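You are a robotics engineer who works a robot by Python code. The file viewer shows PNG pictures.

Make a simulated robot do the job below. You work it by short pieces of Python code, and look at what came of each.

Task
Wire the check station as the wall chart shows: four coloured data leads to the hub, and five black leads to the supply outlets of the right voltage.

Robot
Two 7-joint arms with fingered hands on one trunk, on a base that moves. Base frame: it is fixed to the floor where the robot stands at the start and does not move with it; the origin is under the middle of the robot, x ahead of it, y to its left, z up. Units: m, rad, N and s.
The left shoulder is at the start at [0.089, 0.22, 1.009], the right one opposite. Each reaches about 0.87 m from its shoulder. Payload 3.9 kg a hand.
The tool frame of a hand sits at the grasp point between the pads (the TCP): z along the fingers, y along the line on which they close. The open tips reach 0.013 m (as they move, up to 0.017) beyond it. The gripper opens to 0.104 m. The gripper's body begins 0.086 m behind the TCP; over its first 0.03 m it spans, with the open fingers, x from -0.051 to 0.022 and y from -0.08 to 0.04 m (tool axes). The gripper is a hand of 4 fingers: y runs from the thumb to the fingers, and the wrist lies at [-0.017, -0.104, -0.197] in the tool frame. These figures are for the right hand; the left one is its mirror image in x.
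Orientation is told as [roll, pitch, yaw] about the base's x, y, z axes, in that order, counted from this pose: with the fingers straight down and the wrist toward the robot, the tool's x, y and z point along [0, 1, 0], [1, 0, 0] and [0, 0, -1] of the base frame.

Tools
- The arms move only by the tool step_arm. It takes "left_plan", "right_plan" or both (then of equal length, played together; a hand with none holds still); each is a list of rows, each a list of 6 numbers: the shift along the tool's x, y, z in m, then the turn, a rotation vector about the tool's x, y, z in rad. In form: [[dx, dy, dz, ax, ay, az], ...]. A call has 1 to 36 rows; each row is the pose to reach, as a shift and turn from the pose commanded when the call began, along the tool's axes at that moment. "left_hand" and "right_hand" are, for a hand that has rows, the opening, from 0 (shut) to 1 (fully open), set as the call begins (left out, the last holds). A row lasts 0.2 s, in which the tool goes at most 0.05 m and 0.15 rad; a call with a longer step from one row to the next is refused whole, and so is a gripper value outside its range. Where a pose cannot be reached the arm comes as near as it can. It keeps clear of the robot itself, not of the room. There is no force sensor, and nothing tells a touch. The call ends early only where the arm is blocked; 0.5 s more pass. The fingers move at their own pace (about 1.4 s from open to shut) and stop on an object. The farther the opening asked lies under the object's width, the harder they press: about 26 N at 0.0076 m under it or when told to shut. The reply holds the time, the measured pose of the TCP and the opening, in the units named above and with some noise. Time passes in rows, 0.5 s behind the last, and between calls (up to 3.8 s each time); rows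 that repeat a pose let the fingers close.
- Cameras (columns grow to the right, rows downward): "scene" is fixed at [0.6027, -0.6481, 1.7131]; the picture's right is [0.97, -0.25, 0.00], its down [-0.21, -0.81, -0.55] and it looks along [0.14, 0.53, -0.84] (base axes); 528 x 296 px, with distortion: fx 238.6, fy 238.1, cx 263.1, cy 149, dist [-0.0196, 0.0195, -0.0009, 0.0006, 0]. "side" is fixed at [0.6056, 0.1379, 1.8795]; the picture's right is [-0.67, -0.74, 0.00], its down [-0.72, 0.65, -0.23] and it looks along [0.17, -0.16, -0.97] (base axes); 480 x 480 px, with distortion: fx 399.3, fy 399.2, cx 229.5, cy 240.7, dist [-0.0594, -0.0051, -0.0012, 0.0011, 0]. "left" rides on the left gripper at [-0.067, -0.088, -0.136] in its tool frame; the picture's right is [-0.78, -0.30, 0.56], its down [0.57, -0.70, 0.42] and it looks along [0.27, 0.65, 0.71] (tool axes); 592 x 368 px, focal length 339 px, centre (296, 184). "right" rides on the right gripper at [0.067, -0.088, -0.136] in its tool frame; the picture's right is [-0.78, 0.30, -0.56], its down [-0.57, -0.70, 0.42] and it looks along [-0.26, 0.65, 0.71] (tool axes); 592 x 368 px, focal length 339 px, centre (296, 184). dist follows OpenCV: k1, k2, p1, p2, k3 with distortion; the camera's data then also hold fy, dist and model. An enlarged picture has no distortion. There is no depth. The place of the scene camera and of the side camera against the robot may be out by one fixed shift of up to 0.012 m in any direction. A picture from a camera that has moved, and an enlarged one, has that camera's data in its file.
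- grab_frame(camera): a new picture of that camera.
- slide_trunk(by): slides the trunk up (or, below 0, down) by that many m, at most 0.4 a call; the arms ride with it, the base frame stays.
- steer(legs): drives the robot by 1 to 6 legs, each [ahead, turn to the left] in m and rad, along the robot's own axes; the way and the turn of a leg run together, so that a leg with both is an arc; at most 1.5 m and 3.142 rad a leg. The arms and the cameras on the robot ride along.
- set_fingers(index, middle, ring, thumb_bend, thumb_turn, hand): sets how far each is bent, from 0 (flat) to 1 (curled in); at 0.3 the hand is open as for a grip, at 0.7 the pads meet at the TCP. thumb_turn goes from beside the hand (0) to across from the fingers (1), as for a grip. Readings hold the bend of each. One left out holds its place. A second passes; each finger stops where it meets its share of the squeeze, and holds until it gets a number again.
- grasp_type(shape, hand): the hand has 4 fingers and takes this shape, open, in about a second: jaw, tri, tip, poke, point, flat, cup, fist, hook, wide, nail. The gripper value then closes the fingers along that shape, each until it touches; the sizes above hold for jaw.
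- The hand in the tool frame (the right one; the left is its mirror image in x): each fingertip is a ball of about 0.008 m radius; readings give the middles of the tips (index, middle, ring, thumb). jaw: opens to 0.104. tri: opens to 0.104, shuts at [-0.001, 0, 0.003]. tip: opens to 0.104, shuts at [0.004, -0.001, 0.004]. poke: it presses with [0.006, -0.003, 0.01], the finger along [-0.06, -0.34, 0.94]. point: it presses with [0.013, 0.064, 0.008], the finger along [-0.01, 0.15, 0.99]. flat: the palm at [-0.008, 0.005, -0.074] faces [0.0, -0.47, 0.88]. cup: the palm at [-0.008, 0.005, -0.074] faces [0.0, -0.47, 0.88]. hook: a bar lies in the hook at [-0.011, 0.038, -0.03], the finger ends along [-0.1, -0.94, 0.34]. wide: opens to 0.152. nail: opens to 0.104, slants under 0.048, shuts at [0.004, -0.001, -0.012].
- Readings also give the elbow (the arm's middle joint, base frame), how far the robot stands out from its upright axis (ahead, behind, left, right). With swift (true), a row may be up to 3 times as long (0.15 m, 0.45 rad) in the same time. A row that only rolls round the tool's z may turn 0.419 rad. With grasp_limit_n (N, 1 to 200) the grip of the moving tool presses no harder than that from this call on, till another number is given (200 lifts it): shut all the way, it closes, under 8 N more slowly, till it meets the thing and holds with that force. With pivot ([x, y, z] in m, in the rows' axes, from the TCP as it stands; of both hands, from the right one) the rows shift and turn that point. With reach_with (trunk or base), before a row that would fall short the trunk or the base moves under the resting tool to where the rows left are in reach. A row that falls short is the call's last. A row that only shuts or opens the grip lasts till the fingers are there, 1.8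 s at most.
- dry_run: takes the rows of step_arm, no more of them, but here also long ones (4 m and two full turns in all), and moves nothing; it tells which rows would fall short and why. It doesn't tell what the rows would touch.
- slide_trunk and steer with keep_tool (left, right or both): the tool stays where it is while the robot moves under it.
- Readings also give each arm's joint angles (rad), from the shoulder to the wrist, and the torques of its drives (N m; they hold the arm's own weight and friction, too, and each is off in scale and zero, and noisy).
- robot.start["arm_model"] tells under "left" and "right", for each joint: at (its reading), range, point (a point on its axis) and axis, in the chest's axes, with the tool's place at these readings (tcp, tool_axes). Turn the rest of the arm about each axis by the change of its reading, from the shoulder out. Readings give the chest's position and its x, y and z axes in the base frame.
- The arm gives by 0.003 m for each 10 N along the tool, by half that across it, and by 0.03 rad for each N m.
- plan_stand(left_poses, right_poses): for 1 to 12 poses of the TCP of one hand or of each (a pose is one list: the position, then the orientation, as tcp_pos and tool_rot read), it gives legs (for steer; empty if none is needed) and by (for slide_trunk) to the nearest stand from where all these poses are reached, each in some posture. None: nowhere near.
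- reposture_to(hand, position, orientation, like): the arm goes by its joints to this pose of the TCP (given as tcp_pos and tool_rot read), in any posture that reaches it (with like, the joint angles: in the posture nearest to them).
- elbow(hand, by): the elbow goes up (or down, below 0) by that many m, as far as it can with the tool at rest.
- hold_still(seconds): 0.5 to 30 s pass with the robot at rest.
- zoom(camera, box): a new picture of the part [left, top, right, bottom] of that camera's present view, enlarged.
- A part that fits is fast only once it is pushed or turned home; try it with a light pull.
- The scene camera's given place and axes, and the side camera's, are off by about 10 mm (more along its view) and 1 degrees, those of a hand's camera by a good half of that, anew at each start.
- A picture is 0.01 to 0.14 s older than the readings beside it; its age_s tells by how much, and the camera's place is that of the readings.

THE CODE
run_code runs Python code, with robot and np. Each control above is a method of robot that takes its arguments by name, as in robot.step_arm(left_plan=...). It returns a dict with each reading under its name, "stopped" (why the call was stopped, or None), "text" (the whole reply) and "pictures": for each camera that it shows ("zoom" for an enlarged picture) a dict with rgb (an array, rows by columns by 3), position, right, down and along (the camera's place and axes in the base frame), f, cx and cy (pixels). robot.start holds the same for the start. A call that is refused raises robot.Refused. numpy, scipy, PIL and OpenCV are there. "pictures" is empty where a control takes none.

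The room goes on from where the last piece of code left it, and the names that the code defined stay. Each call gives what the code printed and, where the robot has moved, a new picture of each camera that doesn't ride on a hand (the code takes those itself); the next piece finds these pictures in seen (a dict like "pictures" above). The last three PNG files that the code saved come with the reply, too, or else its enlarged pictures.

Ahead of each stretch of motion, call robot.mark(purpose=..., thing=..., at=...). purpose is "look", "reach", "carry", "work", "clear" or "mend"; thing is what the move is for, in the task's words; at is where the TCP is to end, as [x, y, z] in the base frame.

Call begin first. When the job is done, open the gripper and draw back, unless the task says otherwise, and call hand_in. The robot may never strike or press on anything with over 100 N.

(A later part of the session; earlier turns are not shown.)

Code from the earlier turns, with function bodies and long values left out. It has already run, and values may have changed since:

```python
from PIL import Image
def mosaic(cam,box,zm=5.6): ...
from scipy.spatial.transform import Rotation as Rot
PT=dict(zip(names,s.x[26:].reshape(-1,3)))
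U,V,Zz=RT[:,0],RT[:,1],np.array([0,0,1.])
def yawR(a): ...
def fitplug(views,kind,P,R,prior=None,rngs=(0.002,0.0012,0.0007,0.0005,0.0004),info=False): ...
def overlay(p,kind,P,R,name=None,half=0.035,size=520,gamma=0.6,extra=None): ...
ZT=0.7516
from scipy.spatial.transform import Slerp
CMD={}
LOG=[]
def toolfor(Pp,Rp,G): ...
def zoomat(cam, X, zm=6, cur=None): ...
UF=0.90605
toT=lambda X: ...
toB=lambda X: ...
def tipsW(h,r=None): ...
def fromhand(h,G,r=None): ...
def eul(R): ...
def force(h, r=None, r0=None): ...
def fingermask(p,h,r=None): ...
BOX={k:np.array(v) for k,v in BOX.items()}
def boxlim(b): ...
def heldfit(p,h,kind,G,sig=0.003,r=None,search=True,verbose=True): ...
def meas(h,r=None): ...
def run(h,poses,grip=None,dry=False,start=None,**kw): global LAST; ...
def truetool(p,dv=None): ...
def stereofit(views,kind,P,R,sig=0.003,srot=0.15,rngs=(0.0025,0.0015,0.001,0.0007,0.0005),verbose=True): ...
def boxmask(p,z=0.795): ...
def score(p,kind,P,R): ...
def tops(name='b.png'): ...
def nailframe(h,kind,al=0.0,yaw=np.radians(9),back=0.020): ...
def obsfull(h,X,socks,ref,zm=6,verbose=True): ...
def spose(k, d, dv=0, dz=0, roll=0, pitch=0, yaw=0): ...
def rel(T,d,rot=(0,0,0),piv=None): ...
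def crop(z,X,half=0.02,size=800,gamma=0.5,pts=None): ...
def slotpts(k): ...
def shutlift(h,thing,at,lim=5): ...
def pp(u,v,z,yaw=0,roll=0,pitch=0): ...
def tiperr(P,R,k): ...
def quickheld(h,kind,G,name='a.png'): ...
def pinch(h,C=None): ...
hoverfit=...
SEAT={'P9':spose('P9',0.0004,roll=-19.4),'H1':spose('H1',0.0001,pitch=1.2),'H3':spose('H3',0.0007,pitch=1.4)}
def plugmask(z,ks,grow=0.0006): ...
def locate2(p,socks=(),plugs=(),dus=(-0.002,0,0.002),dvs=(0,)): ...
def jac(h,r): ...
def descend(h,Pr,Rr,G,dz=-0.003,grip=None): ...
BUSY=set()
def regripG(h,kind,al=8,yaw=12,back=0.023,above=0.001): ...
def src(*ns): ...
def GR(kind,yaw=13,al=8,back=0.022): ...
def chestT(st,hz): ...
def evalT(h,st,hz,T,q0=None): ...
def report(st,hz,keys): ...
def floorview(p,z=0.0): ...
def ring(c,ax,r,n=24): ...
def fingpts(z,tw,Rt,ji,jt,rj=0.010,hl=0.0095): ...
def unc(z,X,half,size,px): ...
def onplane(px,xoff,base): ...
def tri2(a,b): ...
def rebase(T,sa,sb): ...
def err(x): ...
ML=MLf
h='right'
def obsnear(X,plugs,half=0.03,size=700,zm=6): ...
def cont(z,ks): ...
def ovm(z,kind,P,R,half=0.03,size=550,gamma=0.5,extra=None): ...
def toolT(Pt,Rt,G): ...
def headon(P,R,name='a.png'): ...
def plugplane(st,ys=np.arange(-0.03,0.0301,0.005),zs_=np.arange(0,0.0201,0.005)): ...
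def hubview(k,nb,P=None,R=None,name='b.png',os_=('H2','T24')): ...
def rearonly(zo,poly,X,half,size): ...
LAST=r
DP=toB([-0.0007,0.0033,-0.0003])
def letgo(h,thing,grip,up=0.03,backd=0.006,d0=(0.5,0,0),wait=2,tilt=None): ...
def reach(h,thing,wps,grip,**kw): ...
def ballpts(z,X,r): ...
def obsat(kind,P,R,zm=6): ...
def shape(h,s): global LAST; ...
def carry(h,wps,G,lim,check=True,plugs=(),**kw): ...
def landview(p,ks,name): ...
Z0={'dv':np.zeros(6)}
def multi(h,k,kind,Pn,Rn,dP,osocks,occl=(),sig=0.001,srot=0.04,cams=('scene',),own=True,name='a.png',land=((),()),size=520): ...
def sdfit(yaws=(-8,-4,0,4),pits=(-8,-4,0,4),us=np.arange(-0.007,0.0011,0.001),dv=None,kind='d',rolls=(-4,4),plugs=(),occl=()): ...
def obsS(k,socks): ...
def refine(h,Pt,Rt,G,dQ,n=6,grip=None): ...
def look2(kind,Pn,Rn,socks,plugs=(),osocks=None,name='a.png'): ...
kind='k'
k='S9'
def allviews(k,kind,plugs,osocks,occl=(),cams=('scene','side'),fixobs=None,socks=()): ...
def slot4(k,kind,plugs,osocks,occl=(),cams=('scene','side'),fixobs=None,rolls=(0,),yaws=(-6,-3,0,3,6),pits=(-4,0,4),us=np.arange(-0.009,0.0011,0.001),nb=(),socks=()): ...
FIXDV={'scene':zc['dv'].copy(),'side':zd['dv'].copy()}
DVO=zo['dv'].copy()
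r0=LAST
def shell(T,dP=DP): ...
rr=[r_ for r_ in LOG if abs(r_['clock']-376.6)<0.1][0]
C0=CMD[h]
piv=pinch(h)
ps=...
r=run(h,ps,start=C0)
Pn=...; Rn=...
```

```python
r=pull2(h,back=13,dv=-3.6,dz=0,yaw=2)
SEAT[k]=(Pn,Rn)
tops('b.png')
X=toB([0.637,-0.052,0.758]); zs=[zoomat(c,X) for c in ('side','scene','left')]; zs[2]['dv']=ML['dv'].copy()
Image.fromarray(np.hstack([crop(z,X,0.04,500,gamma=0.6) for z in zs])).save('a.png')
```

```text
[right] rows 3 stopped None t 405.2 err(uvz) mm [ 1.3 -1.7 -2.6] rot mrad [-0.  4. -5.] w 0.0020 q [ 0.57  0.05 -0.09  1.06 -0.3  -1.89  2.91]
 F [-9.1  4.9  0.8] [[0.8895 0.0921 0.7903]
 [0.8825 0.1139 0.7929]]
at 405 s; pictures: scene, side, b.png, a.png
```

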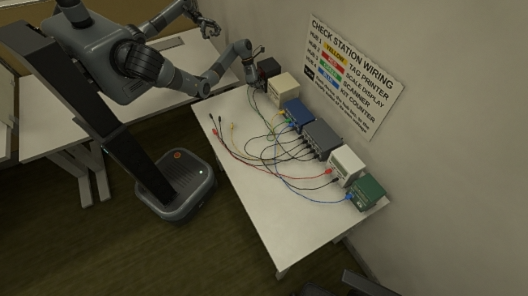

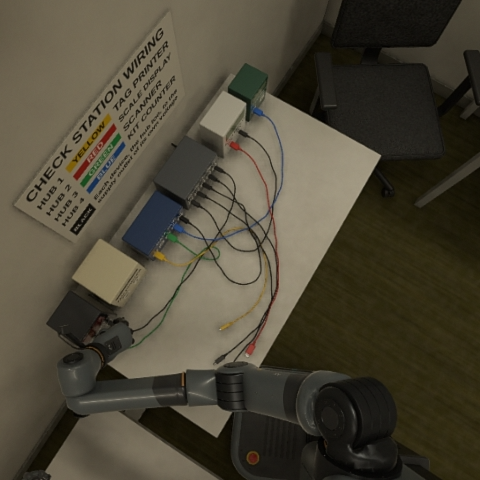

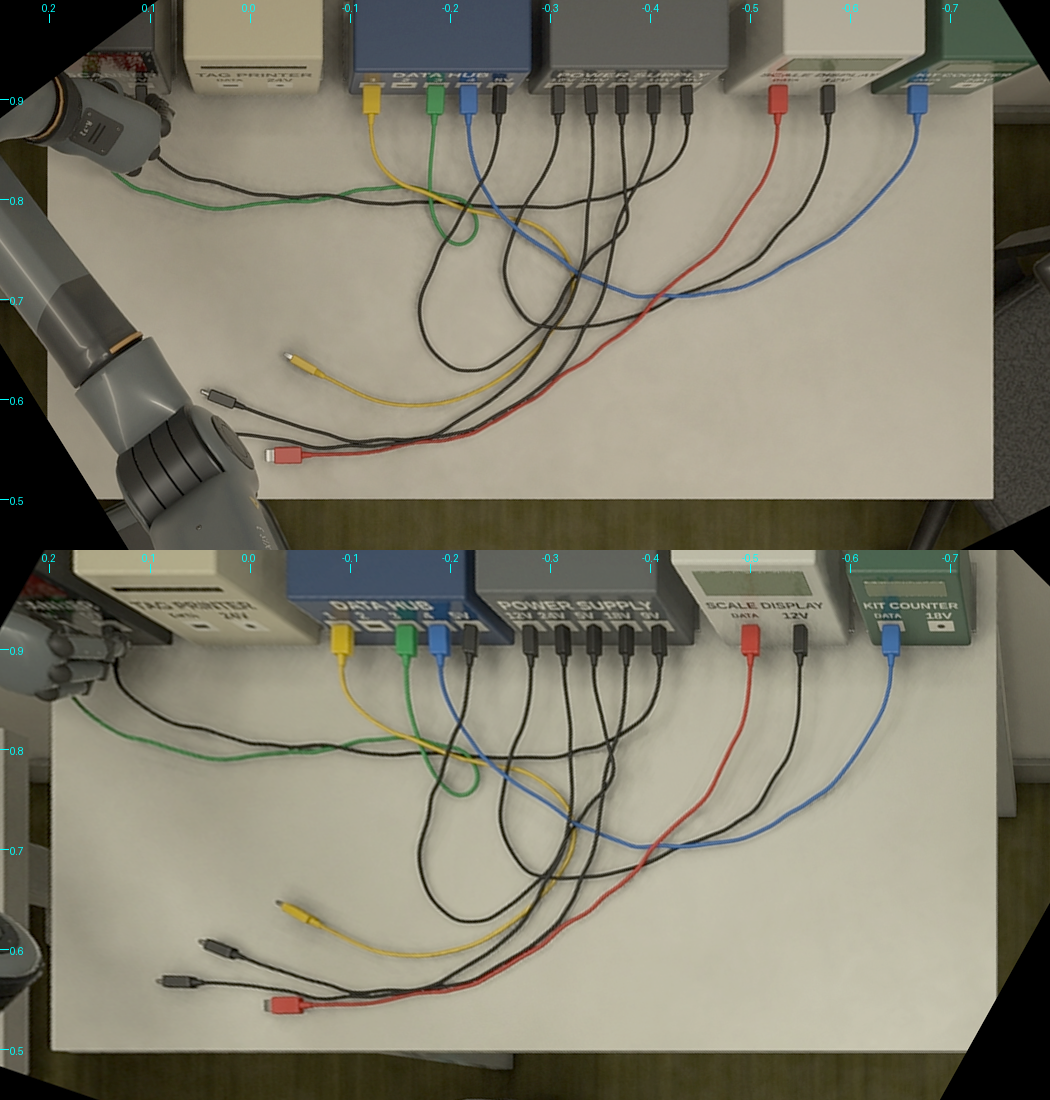

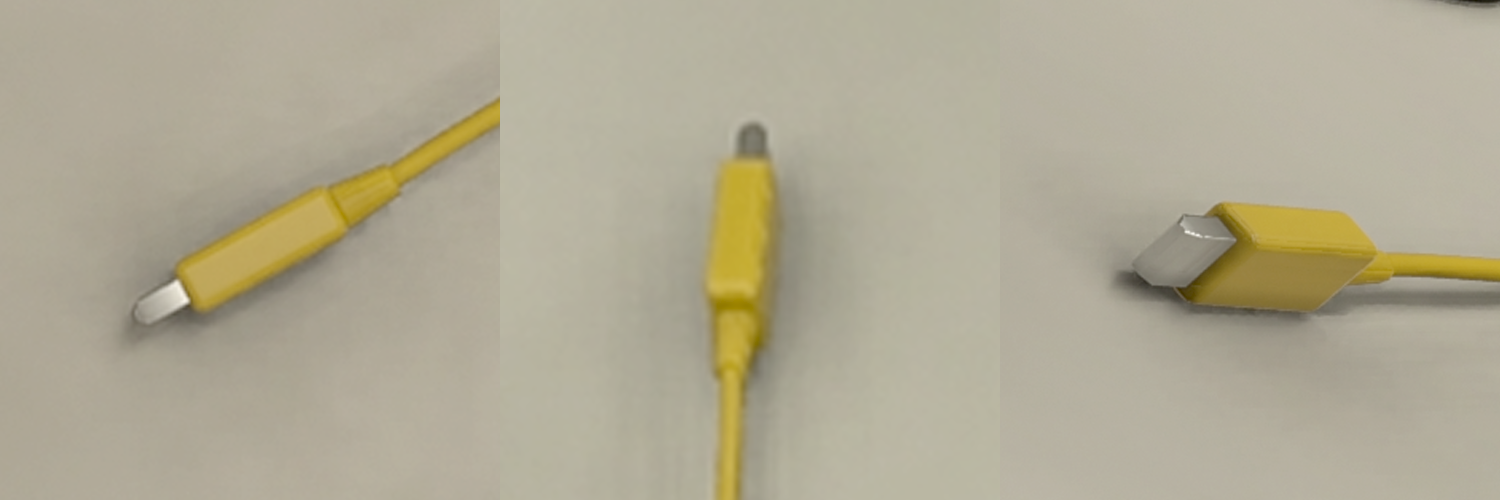

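```python
kk='YL'
best=None
for ya in (54,58,62,66):
    P0_,R0_=pp(0.643,-0.046,ZT+0.0085,ya,90)
    for du in np.arange(-0.004,0.0041,0.002):
        for dv in np.arange(-0.004,0.0041,0.002):
            Pi=P0_+U*du+V*dv; s=sum(score(z,'d',Pi,R0_) for z in zs[:2])
            if best is None or s>best[0]: best=(s,Pi,R0_)
PY,RY=stereofit(zs[:2],'d',best[1],best[2],sig=0.003,srot=0.1)
Image.fromarray(np.hstack([overlay(z,'d',PY,RY,half=0.035,size=480) for z in zs])).save('a.png')
print(boxlim(BOX['T']))
for al in (8,11):
    Gn=nailframe(h,'d',np.radians(al),np.radians(13),0.023)
    T=toolT(*spose('TD',-0.004,yaw=-5),Gn); print(al,shell(T),room(h,T,DP,tips=[[0.0077,0.0107,-0.0121],[0,0,0],[0,0,0],[-0.003,-0.015,-0.0137]],shape='nail',plugs=['S9']))
```

```text
stereo [ 0.6425 -0.0414  0.7588] [88.2  0.3 59.5] tip [ 0.6471 -0.0337  0.7587] n 89 inl 0.97 sd [ 0.2  0.3  0.8 17.2  6.3 37.1]
(array([ 0.9056, -0.0682,  0.7501]), array([1.0303, 0.0566, 0.8748]))
8 [[-12, 91, 873], [-8, 91, 903], [-6, 72, 872], [-2, 72, 902], [0, 53, 872], [4, 53, 901], [6, 34, 871], [10, 34, 901], [12, 15, 870], [16, 15, 900]] ['S cam 9.9', 'T t1.0 4.6']
11 [[-8, 91, 874], [-2, 92, 904], [-2, 72, 873], [4, 73, 903], [4, 53, 873], [10, 54, 902], [10, 34, 872], [16, 35, 901], [16, 15, 871], [22, 16, 900]] ['S t2.0 12.3', 'T t1.0 5.1']
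at 405 s; pictures: a.png
```

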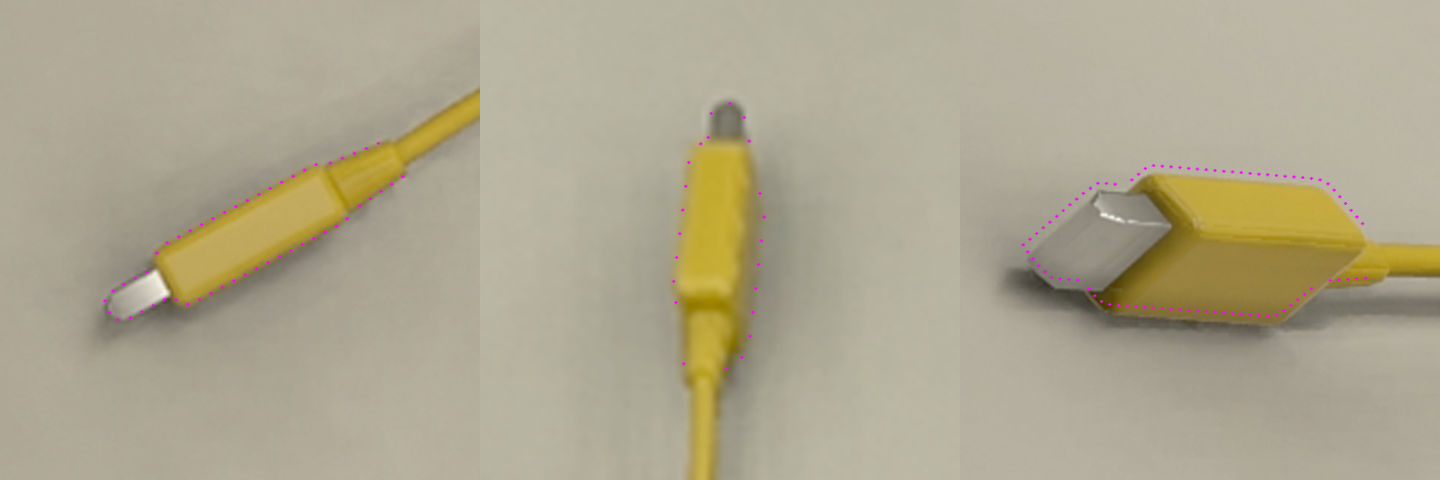

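```python
kind='d'; G=nailframe(h,'d',np.radians(10.5),np.radians(13),0.023)
RYf=yawR(np.arctan2(RY[1,0],RY[0,0])); PYf=np.array([PY[0],PY[1],ZT+0.0045])
Th=toolfor(PYf-0.008*RYf[:,1]+0.003*RYf[:,0],RYf,G); Th=(Th[0]+Zz*0.034,Th[1])
letgo(h,'black lead of the scanner',0.19,up=0.032,backd=0.008,d0=(1,0,0))
C=CMD[h]; Rv=Slerp([0,1],Rot.from_matrix([C[1],Th[1]]))(0.45).as_matrix()
via=(toB([0.77,0.04,0.835]),Rv)
reach(h,'yellow lead',[via,Th],0.3)
shape(h,'nail')
seatcheck(['S9','SD'],['S9','SD','TD'])
zp=zoomat(h,PY-0.01*RY[:,0],zm=5); fingermask(zp,h)
g=np.arange(-0.004,0.0041,0.001); R90=RYf@Rot.from_euler('x',90,degrees=True).as_matrix(); P9_=np.array([PY[0],PY[1],ZT+0.0085])
s,a,b=max((score(zp,'d',P9_+U*a+V*b,R90),a,b) for a in g for b in g)
Pr,Rr=fitplug([zp],'d',P9_+U*a+V*b,R90,prior=lambda P,R:np.r_[(P[2]-ZT-0.0085)/0.0003,Rot.from_matrix(R@R90.T).as_rotvec()/np.array([0.01,0.01,0.1])],rngs=(0.0015,0.001,0.0006))
print(toT(Pr),eul(Rr)); overlay(zp,'d',Pr,Rr,'a.png',half=0.03,size=600)
```

```text
[right] rows 5 stopped None t 407.5 err(uvz) mm [-1.8 -1.5 -1.3] rot mrad [ 0.  7. -0.] w 0.0204 q [ 0.51  0.02 -0.09  1.24 -0.35 -2.    2.87]
[right] rows 13 stopped None t 410.4 err(uvz) mm [-0.3 -0.3  1.7] rot mrad [ 0.  3. -0.] w 0.0306 q [-0.75  0.66 -0.34  2.31 -0.35 -1.3   1.86]
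None nail 0.1032
S9:  cand [-0.7  0.1 -0.2] [ 6.3 -4.   0.2] 281 0.97 score 11.53
SD:  cand [-0.2  0.2 -0. ] [-0.2 -2.3  0.3] 283 0.97 score 9.99
[ 0.6434 -0.0425  0.7586] [90.4  0.2 59.5]
at 411 s; pictures: scene, side, b.png, a.png
```

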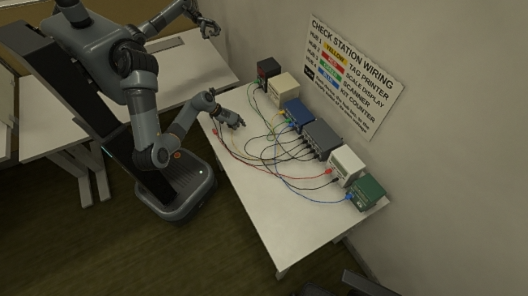

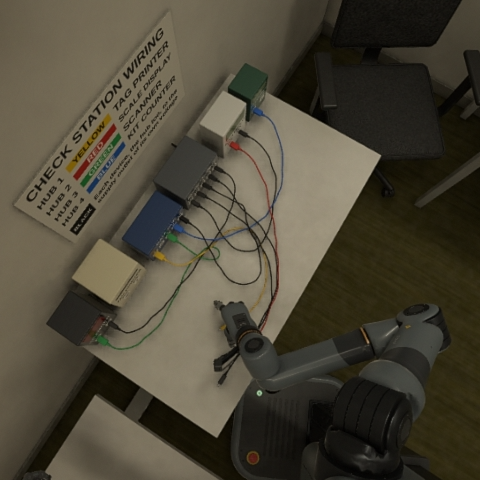

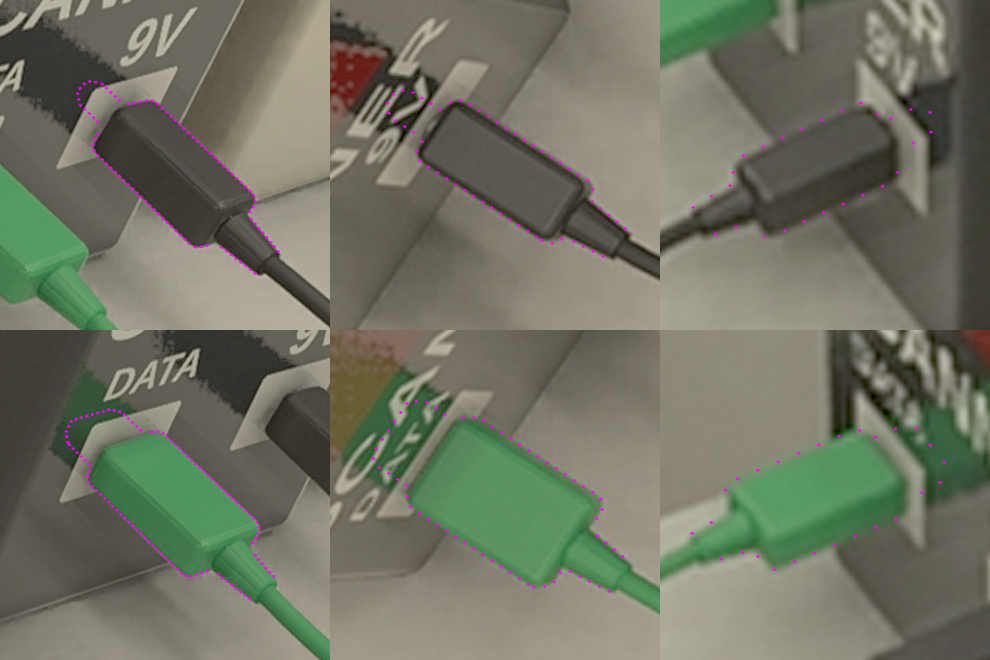

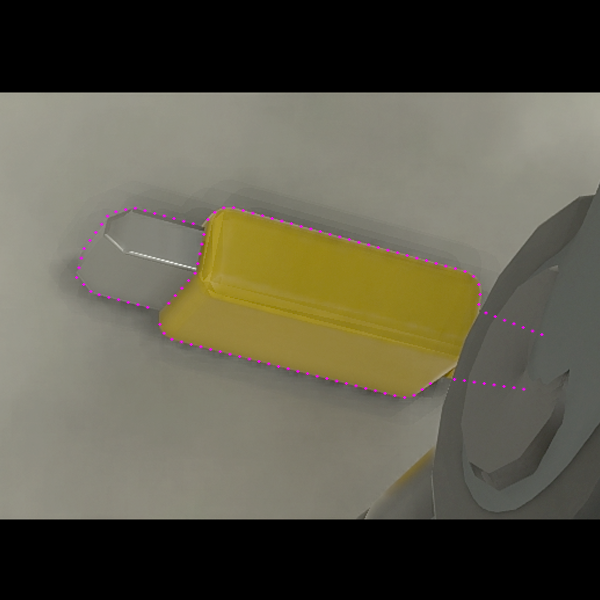

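```python
Rf=yawR(np.arctan2(Rr[1,0],Rr[0,0])); Rt=toolfor(Pr,Rf,G)[1]; tt=np.array([0.0011,-0.0262,-0.0127])
def thumbat(x,y,z): return (np.array([Pr[0],Pr[1],ZT])+Rf@np.array([x,y,z])*1e-3-Rt@tt,Rt)
ps=[thumbat(-20,18,43),thumbat(-20,18,41),thumbat(-20,18,38),thumbat(-20,18,33),thumbat(-20,17.5,26),thumbat(-20,16.5,19),thumbat(-20,13.5,16.5),thumbat(-20,9,17.5),thumbat(-20,5,19.5),thumbat(-20.5,3,23),thumbat(-22,5,28),thumbat(-23,9,30)]
print(np.round(toT(ps[0][0]-meas(h)[0])*1e3,1))
robot.mark(purpose='work',thing='yellow plug: tip it flat',at=[float(x) for x in ps[-1][0]])
r=run(h,ps,grip=0.3,start=meas(h)); print(LAST[h+'_fingertips'])
Pq=np.array([Pr[0],Pr[1],ZT+0.0045])-0.013*Rf[:,1]
zp=zoomat(h,Pq-0.01*Rf[:,0],zm=4); zo=zoomat('left',Pq-0.01*Rf[:,0]); zo['dv']=ML['dv'].copy()
Image.fromarray(np.hstack([overlay(z,'d',Pq,Rf,half=0.04,size=600) for z in (zp,zo)])).save('a.png')
```

```text
[-1.8 -2.7 -3.2]
[right] rows 12 stopped None t 414.1 err(uvz) mm [ 0.2 -2.6 -1.5] rot mrad [ 0.  3. -0.] w 0.0307 q [-0.75  0.66 -0.32  2.25 -0.34 -1.24  1.88]
[[0.0094, 0.0222, -0.0121], [-0.011, -0.0038, -0.0464], [-0.031, -0.0071, -0.0535], [0.0006, -0.0241, -0.0134]]
at 414 s; pictures: scene, side, a.png
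```

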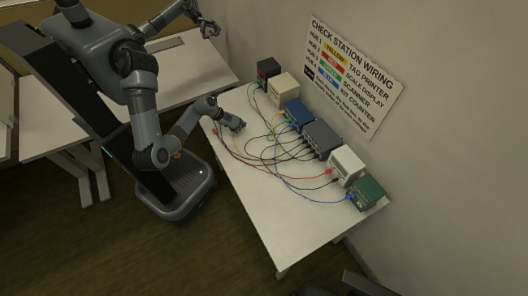

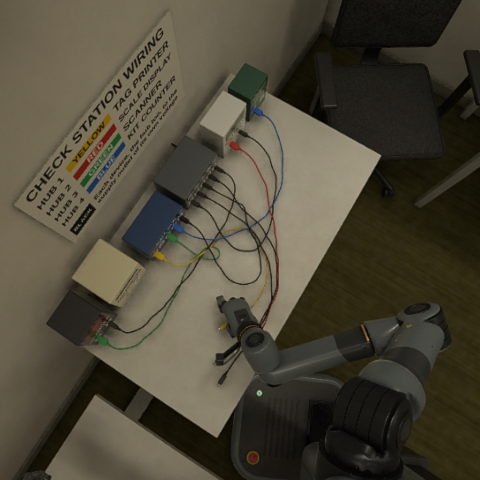

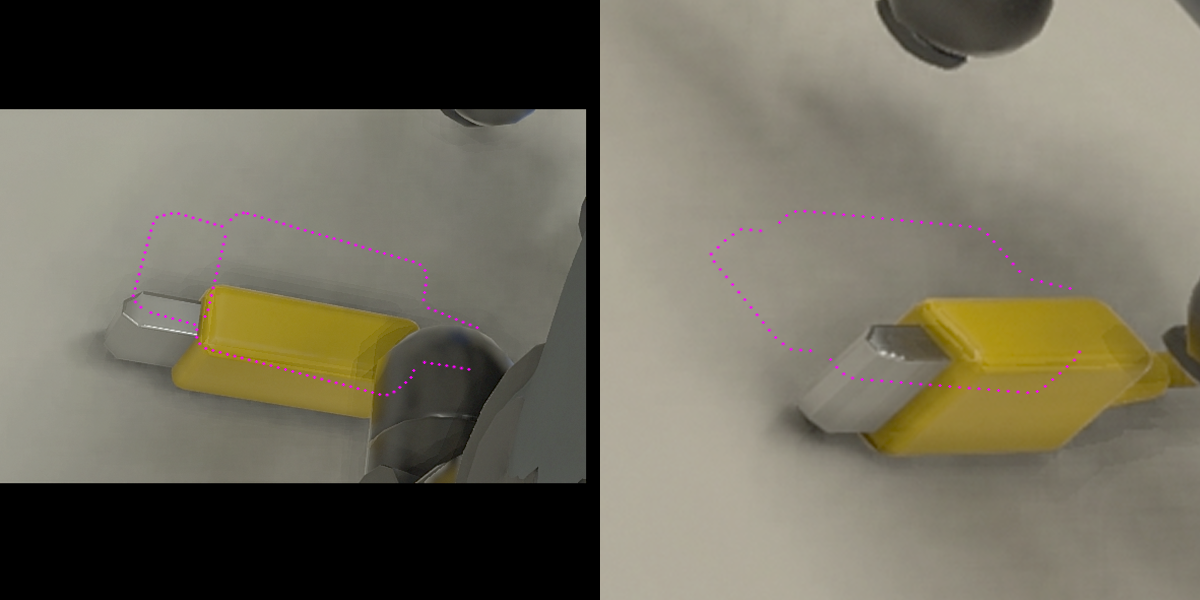

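```python
def standfit(P0,R0,name='a.png'):
    zp=zoomat(h,P0-0.01*R0[:,0],zm=5); fingermask(zp,h); g=np.arange(-0.006,0.0061,0.001); P9_=np.array([P0[0],P0[1],ZT+0.0085]); y0=np.arctan2(R0[1,0],R0[0,0])
    Rs=[yawR(y0+np.radians(y))@Rot.from_euler('x',90,degrees=True).as_matrix() for y in(-8,-4,0,4,8)]
    s,a,b,i=max((score(zp,'d',P9_+U*a+V*b,R),a,b,i) for a in g for b in g for i,R in enumerate(Rs)); R90=Rs[i]
    P,R=fitplug([zp],'d',P9_+U*a+V*b,R90,prior=lambda P,R:np.r_[(P[2]-ZT-0.0085)/0.0003,Rot.from_matrix(R@R90.T).as_rotvec()/np.array([0.02,0.02,0.1])],rngs=(0.0015,0.001,0.0006))
    print(toT(P),eul(R)); overlay(zp,'d',P,R,name,half=0.03,size=600); return P,R
P2,R2=standfit(Pr,Rr)
print('shift in plug frame: shoulder',np.round((P2-Pr)@Rf*1e3,1),'at 20 mm',np.round((P2-0.02*R2[:,0]-Pr+0.02*Rr[:,0])@Rf*1e3,1))
print('tips now',np.round((tipsW(h)[[0,3]]-np.array([Pr[0],Pr[1],ZT]))@Rf*1e3,1))
z=zoomat('left',toB([0.62,-0.10,0.755]),zm=3.5); Image.fromarray(z['rgb']).resize((1184,736),Image.LANCZOS).save('b.png')
```

```text
[ 0.647  -0.0423  0.7585] [90.1  0.3 64.7]
shift in plug frame: shoulder [ 2.1 -3.  -0.1] at 20 mm [ 2.2 -4.8 -0.1]
tips now [[-27.8 -41.5  27.3]
 [-26.2   5.6  29. ]]
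at 414 s; pictures: a.png, b.png
```

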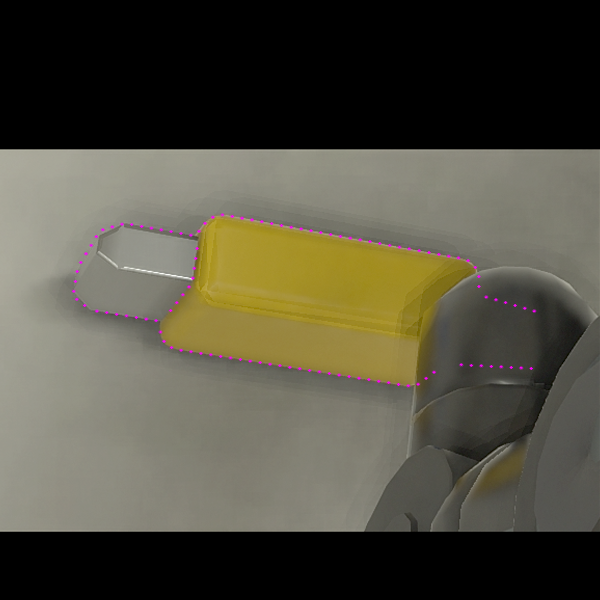

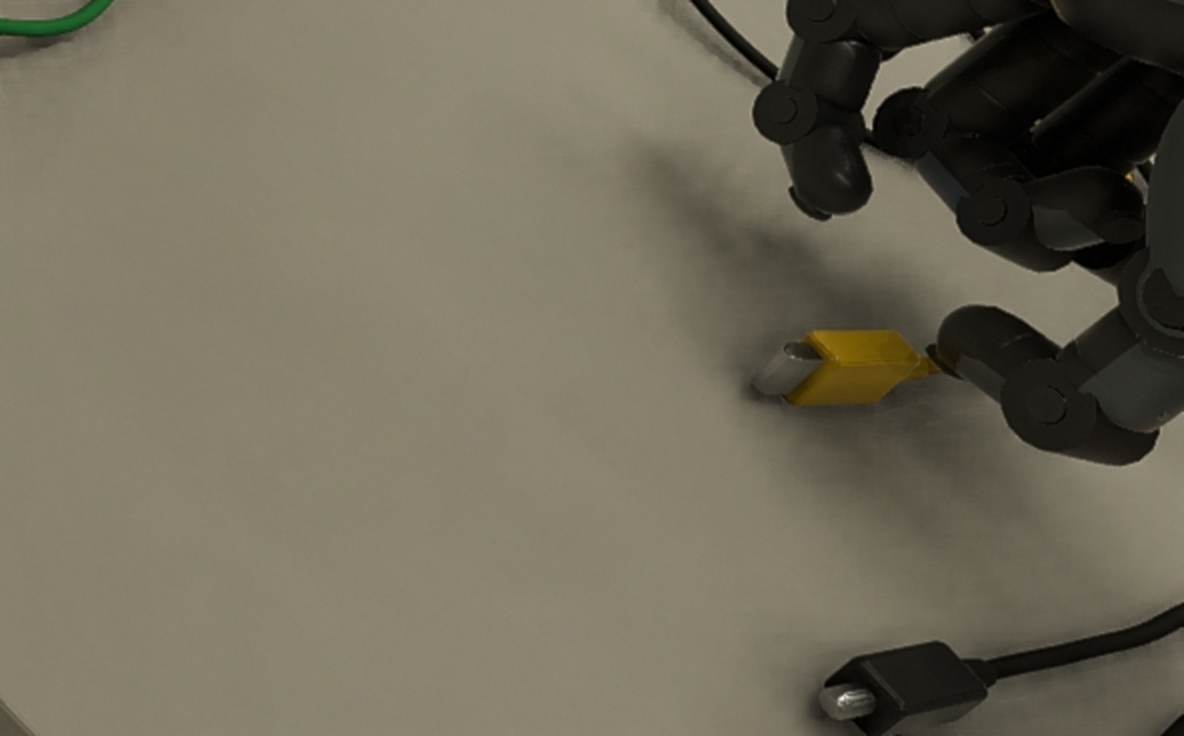

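```python
Rf=yawR(np.arctan2(R2[1,0],R2[0,0])); Rt=toolfor(P2,Rf,G)[1]; ti=np.array(LAST[h+'_fingertips'][0])
def idxat(x,y,z): return (np.array([P2[0],P2[1],ZT])+Rf@np.array([x,y,z])*1e-3-Rt@ti,Rt)
print(np.round((tipsW(h)[0]-np.array([P2[0],P2[1],ZT]))@Rf*1e3,1))
ps=[idxat(-25,-31,28.5),idxat(-21,-23,26),idxat(-19,-16,23.5),idxat(-19,-10.5,23),idxat(-19,-5,23),idxat(-19,0.5,23),idxat(-19,5,23),idxat(-20,6,24.5),idxat(-22,2,27),idxat(-23,-4,28)]
robot.mark(purpose='mend',thing='yellow plug: tip it flat',at=[float(x) for x in ps[-1][0]])
r=run(h,ps,start=meas(h))
Pq=np.array([P2[0],P2[1],ZT+0.0045])+0.013*Rf[:,1]
zp=zoomat(h,Pq-0.01*Rf[:,0],zm=4); zo=zoomat('left',Pq-0.01*Rf[:,0]); zo['dv']=ML['dv'].copy()
Image.fromarray(np.hstack([overlay(z,'d',Pq,Rf,half=0.04,size=600) for z in (zp,zo)])).save('a.png')
```

```text
[-33.2 -35.6  27.3]
[right] rows 10 stopped None t 416.5 err(uvz) mm [0.4 1.7 0.2] rot mrad [-1.  4.  1.] w 0.0308 q [-0.79  0.67 -0.39  2.28 -0.42 -1.2   1.87]
at 417 s; pictures: scene, side, a.png
```

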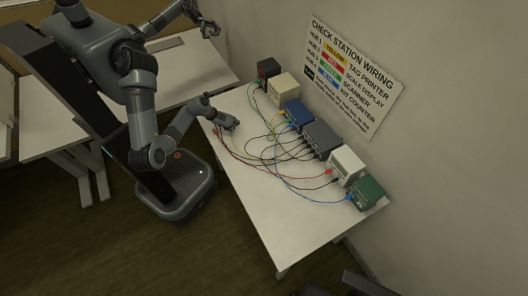

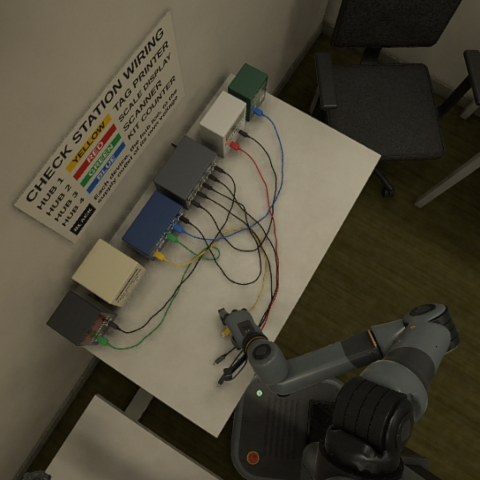

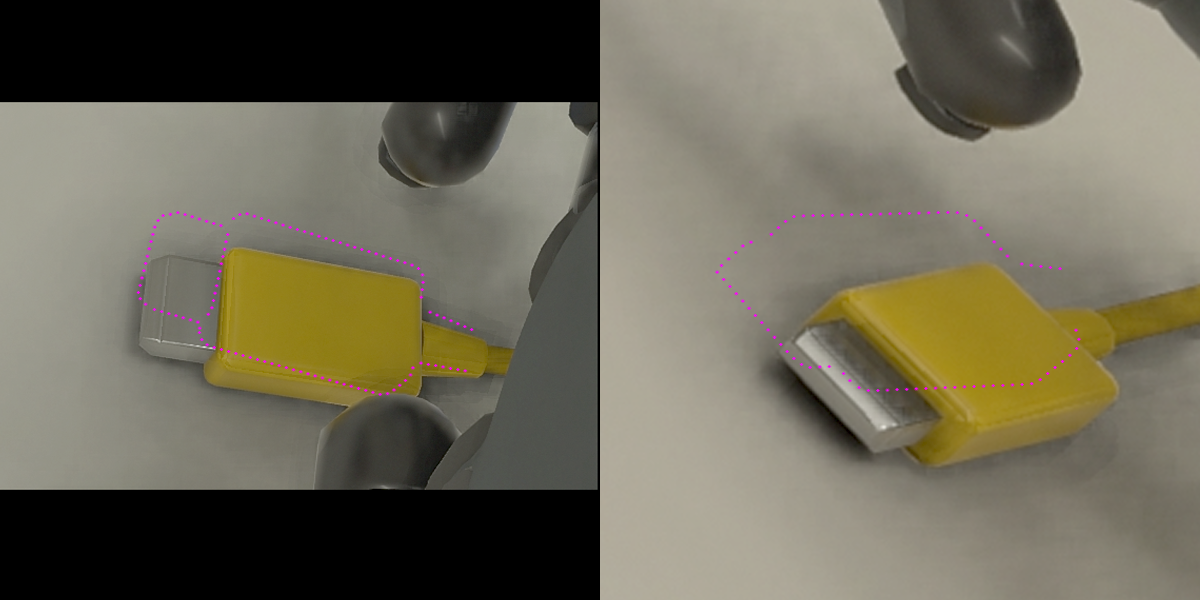

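```python
Pq2=Pq+0.005*Rf[:,1]; Rq2=Rf@Rot.from_euler('z',6,degrees=True).as_matrix()
Pr,Rr=hoverfit(h,kk,Pq2,Rq2,name='b.png')
robot.mark(purpose='reach',thing='yellow lead',at=[float(x) for x in toolfor(Pr,Rr,G)[0]])
tw=godown(h,Pr,Rr,G,zt=0.7586)
zp=zoomat(h,Pr-0.014*Rr[:,0],zm=4.5); zo=zoomat('left',Pr-0.014*Rr[:,0]); zo['dv']=ML['dv'].copy()
Image.fromarray(np.hstack([overlay(zp,kind,Pr,Rr,half=0.035,size=600),crop(zo,Pr-0.014*Rr[:,0],0.04,600,gamma=0.55)])).save('a.png')
```

```text
as read [ 0.6301 -0.0353  0.7546] [-0.2  0.3 71.6] diff [-0.6 -0.7  0. ] 222 / 240 inl 0.99
[right] rows 4 stopped None t 417.6 err(uvz) mm [-1.3  0.7  0.2] rot mrad [ 0. -6.  2.] w 0.0312 q [-0.8   0.72 -0.39  2.21 -0.43 -1.04  1.84]
 F [-0.8  0.6 -1.7] tips z [0.7581 0.7594] in plug [[-22.4, -22.9, 3.5], [-20.9, 24.2, 4.8]]
at 418 s; pictures: scene, side, b.png, a.png
```

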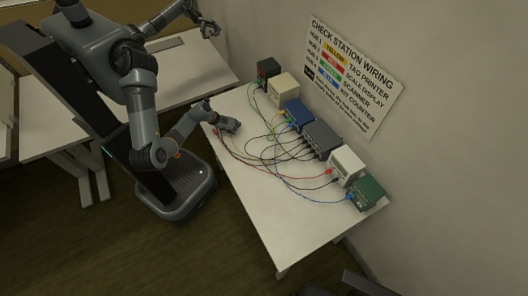

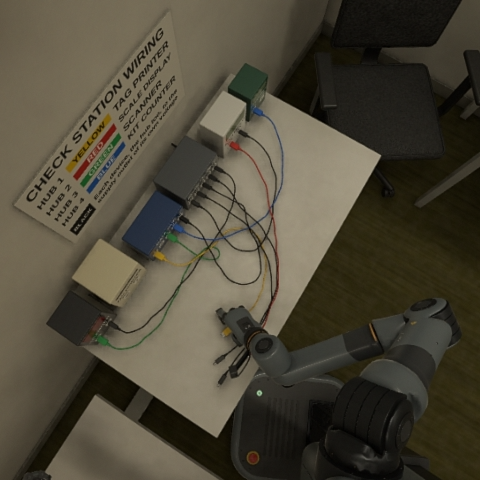

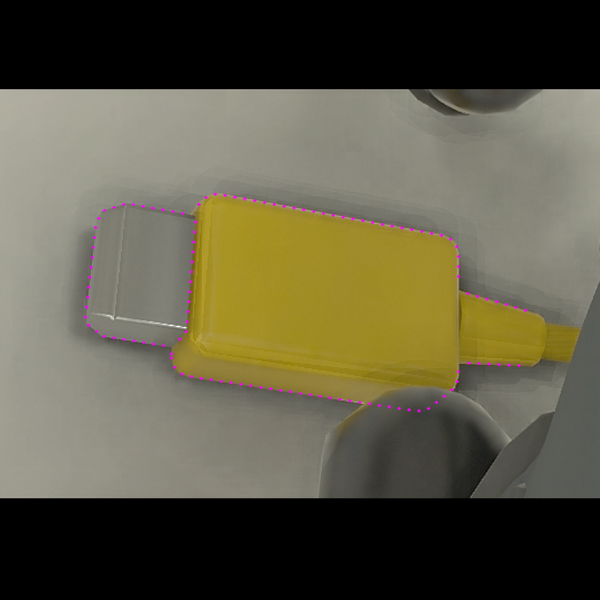

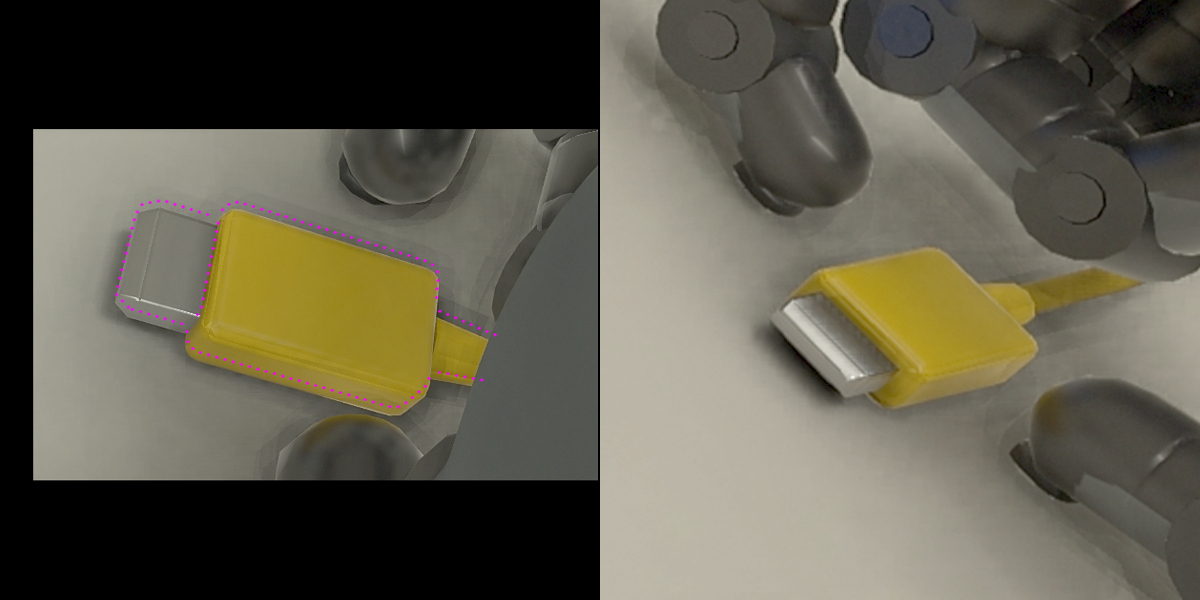

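```python
k='TD'; BUSY.add(k)
r=shutlift(h,'yellow lead to the tag printer data socket',toolT(*spose(k,0.015),G)[0],lim=6)
print(LAST[h+'_fingertips'])
G=headfit(h,kind,quickheld(h,kind,G,name=None))
ps=carry(h,[pp(0.72,0.0,0.805,42),pp(0.84,0.018,0.80,8),spose(k,0.016,yaw=-1)],G,14,plugs=['S9'])
```

```text
[right] rows 1 stopped None t 418.9 err(uvz) mm [-1.6  1.  -0.1] rot mrad [ 2. -5.  2.] w 0.0136 q [-0.8   0.72 -0.39  2.21 -0.43 -1.04  1.84]
[right] rows 5 stopped None t 420.2 err(uvz) mm [-2.7 -0.4  0. ] rot mrad [-1. -5.  1.] w 0.0117 q [-0.85  0.76 -0.35  2.33 -0.38 -1.11  1.82]
[[0.0083, 0.0109, -0.012], [-0.0118, -0.0031, -0.0568], [-0.0304, -0.0048, -0.0636], [-0.0002, -0.0174, -0.0131]]
 plug true [ 0.6254 -0.0363  0.7884] [ 0.2 -1.3 76. ] n 170 / 237 inl 0.92 sd [ 0.2  0.1  0.4 23.5  7.8  4.3] | shift in hand [-1.3  1.7  1.6] [ 0.6 -1.3  4.4] | read->true [-0. -0. -0.]
[ 0.0235 -0.0079 -0.0048]
 stereo [ 0.6253 -0.0362  0.7886] [ 1.4 -0.8 75.7] tip [ 0.6275 -0.0275  0.7887] n 224 inl 0.90 sd [ 0.   0.   0.1 13.1  3.7  2.7]
 G [ 0.0235 -0.008  -0.005 ] tips in plug frame [[-21.0, -13.4, 4.0], [-21.0, 16.1, 3.9]]
13 every row is in reach
[0.837 0.012 0.787] ['S cam 16.1']
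[0.859 0.014 0.783] ['S cam 9.9']
[0.866 0.014 0.781] ['S cam 8.3', 'T t1.0 20.3']
at 420 s; pictures: scene, side, a.png
```

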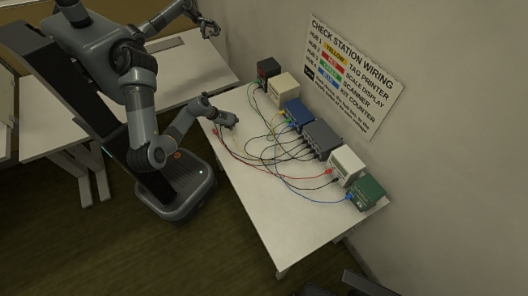

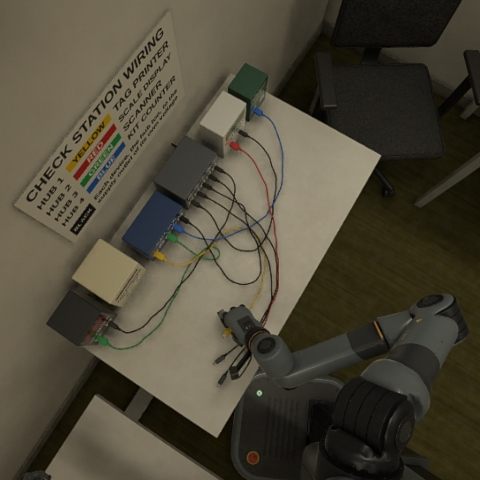

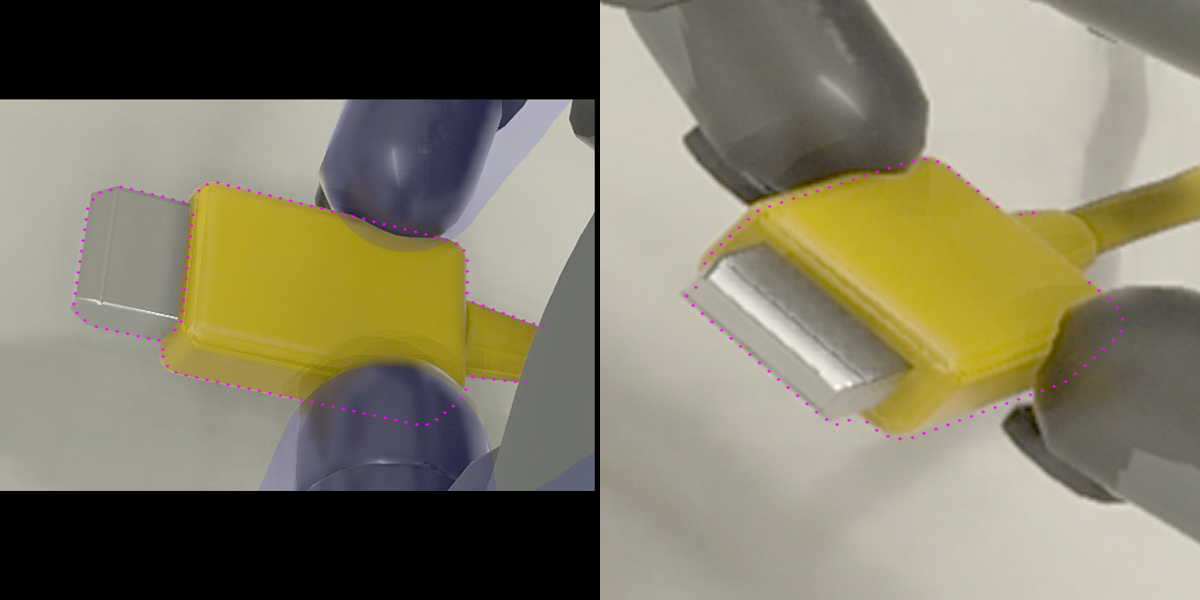

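```python
print('seated',shell(toolT(*spose(k,-0.003,yaw=-1),G)))
r=run(h,ps,grip=0,start=CMD[h],grasp_limit_n=14); print(LAST[h+'_fingertips'])
def standoff(k,kind,G,plugs,socks,osocks,occl=(),cams=('scene','side'),obs=True):
    global FIXDV,DVO
    Pq,Rq=fromhand(h,G); print(' by readings',tiperr(Pq+DP,Rq,k))
    p=mosaic(h,[0,0,592,368],zm=2); fingermask(p,h); locate2(p,list(socks),list(plugs),dus=np.arange(-0.003,0.0031,0.001),dvs=np.arange(-0.003,0.0031,0.001)); dP=truetool(p)[0]-meas(h)[0]; print(' dP',toT(dP)); landview(p,plugs,'b.png')
    zp=zoomat(h,Pq-0.012*Rq[:,0],zm=5); zp['dv']=p['dv']; fingermask(zp,h); boxmask(zp); plugmask(zp,occl)
    P1,R1,G1=heldfit(zp,h,kind,G,sig=0.002,search=False); print(' own',tiperr(P1,R1,k))
    X=PT[k]-0.015*U; vs=[zp]
    if obs: zo=obsfull('left',X,osocks,ML); DVO=zo['dv'].copy(); vs.append(zo)
    for c in cams: z=obsfull(c,X,osocks,Z0); FIXDV[c]=z['dv'].copy(); vs.append(z)
    for z in vs[1:]: handmask(z,h,dP,0.001); plugmask(z,occl)
    Ps,Rs=stereofit(vs,kind,P1,R1,sig=0.001,srot=0.05,rngs=(0.0012,0.0008,0.0006,0.0005)); print(' TIP',tiperr(Ps,Rs,k),'tips in plug',np.round((tipsW(h)[[0,3]]+dP-Ps)@Rs*1e3,1).tolist())
    ims=[overlay(z,kind,Ps,Rs,half=0.032,size=480,gamma=0.5,extra=slotpts(k)) for z in vs]
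    while len(ims) not in (2,4): ims.append(np.zeros_like(ims[0]))
    Image.fromarray(np.vstack([np.hstack(ims[i:i+2]) for i in range(0,len(ims),2)])).save('a.png'); return Ps,Rs,vs,dP
Ps,Rs,vs,dP=standoff(k,kind,G,[],[],['TD','T24'],occl=['S9','SD'])
```

```text
seated [[-10, 91, 870], [-5, 92, 900], [-4, 72, 870], [1, 73, 899], [2, 53, 870], [7, 54, 899], [8, 34, 870], [13, 35, 899], [15, 15, 869], [20, 16, 899]]
[right] rows 13 stopped None t 423.3 err(uvz) mm [-3.2  1.7  1. ] rot mrad [ 5. -2.  1.] w 0.0106 q [ 0.43  0.18 -0.11  1.18 -0.3  -1.96  2.43]
[[0.0083, 0.0109, -0.012], [-0.0112, -0.0033, -0.0578], [-0.0303, -0.0041, -0.0638], [-0.0002, -0.0174, -0.0131]]
 by readings [-10.2   1.6   1.1]
 locate2 score 49 dv [ 0.2  1.6 -0.  -1.9  0.5 -2.2] sd at plug [0.54 0.77 1.32] start [ 0. -1.]
 dP [-0.0007  0.0016 -0.001 ]
 plug true [0.8866 0.0184 0.7913] [-0.7 -1.2 -1.2] n 71 / 238 inl 0.97 sd [ 0.3  0.5  1.1 44.9 30.2 15. ] | shift in hand [0.7 0.1 0.8] [-1.2 -1.1 -0.3] | read->true [-0.8  1.7 -0.8]
 own [-9.6  0.   1.6]
 observer shift px [ 6 15] q 0.60/0.21 n 37 med 1.00
 observer shift px [ 12 -15] q 1.33/0.43 n 106 med 0.69
 observer shift px [0 0] q 1.24/0.38 n 140 med 0.28
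 stereo [0.8869 0.0185 0.7914] [ 0.3  0.3 -2. ] tip [0.8959 0.0181 0.7914] n 106 inl 0.91 sd [ 0.1  0.2  0.3 26.2 11.3  6. ]
 TIP [-9.4 -0.1  1.4] tips in plug [[-21.6, -14.0, 2.8], [-22.2, 15.5, 2.7]]
at 424 s; pictures: scene, side, b.png, a.png
```

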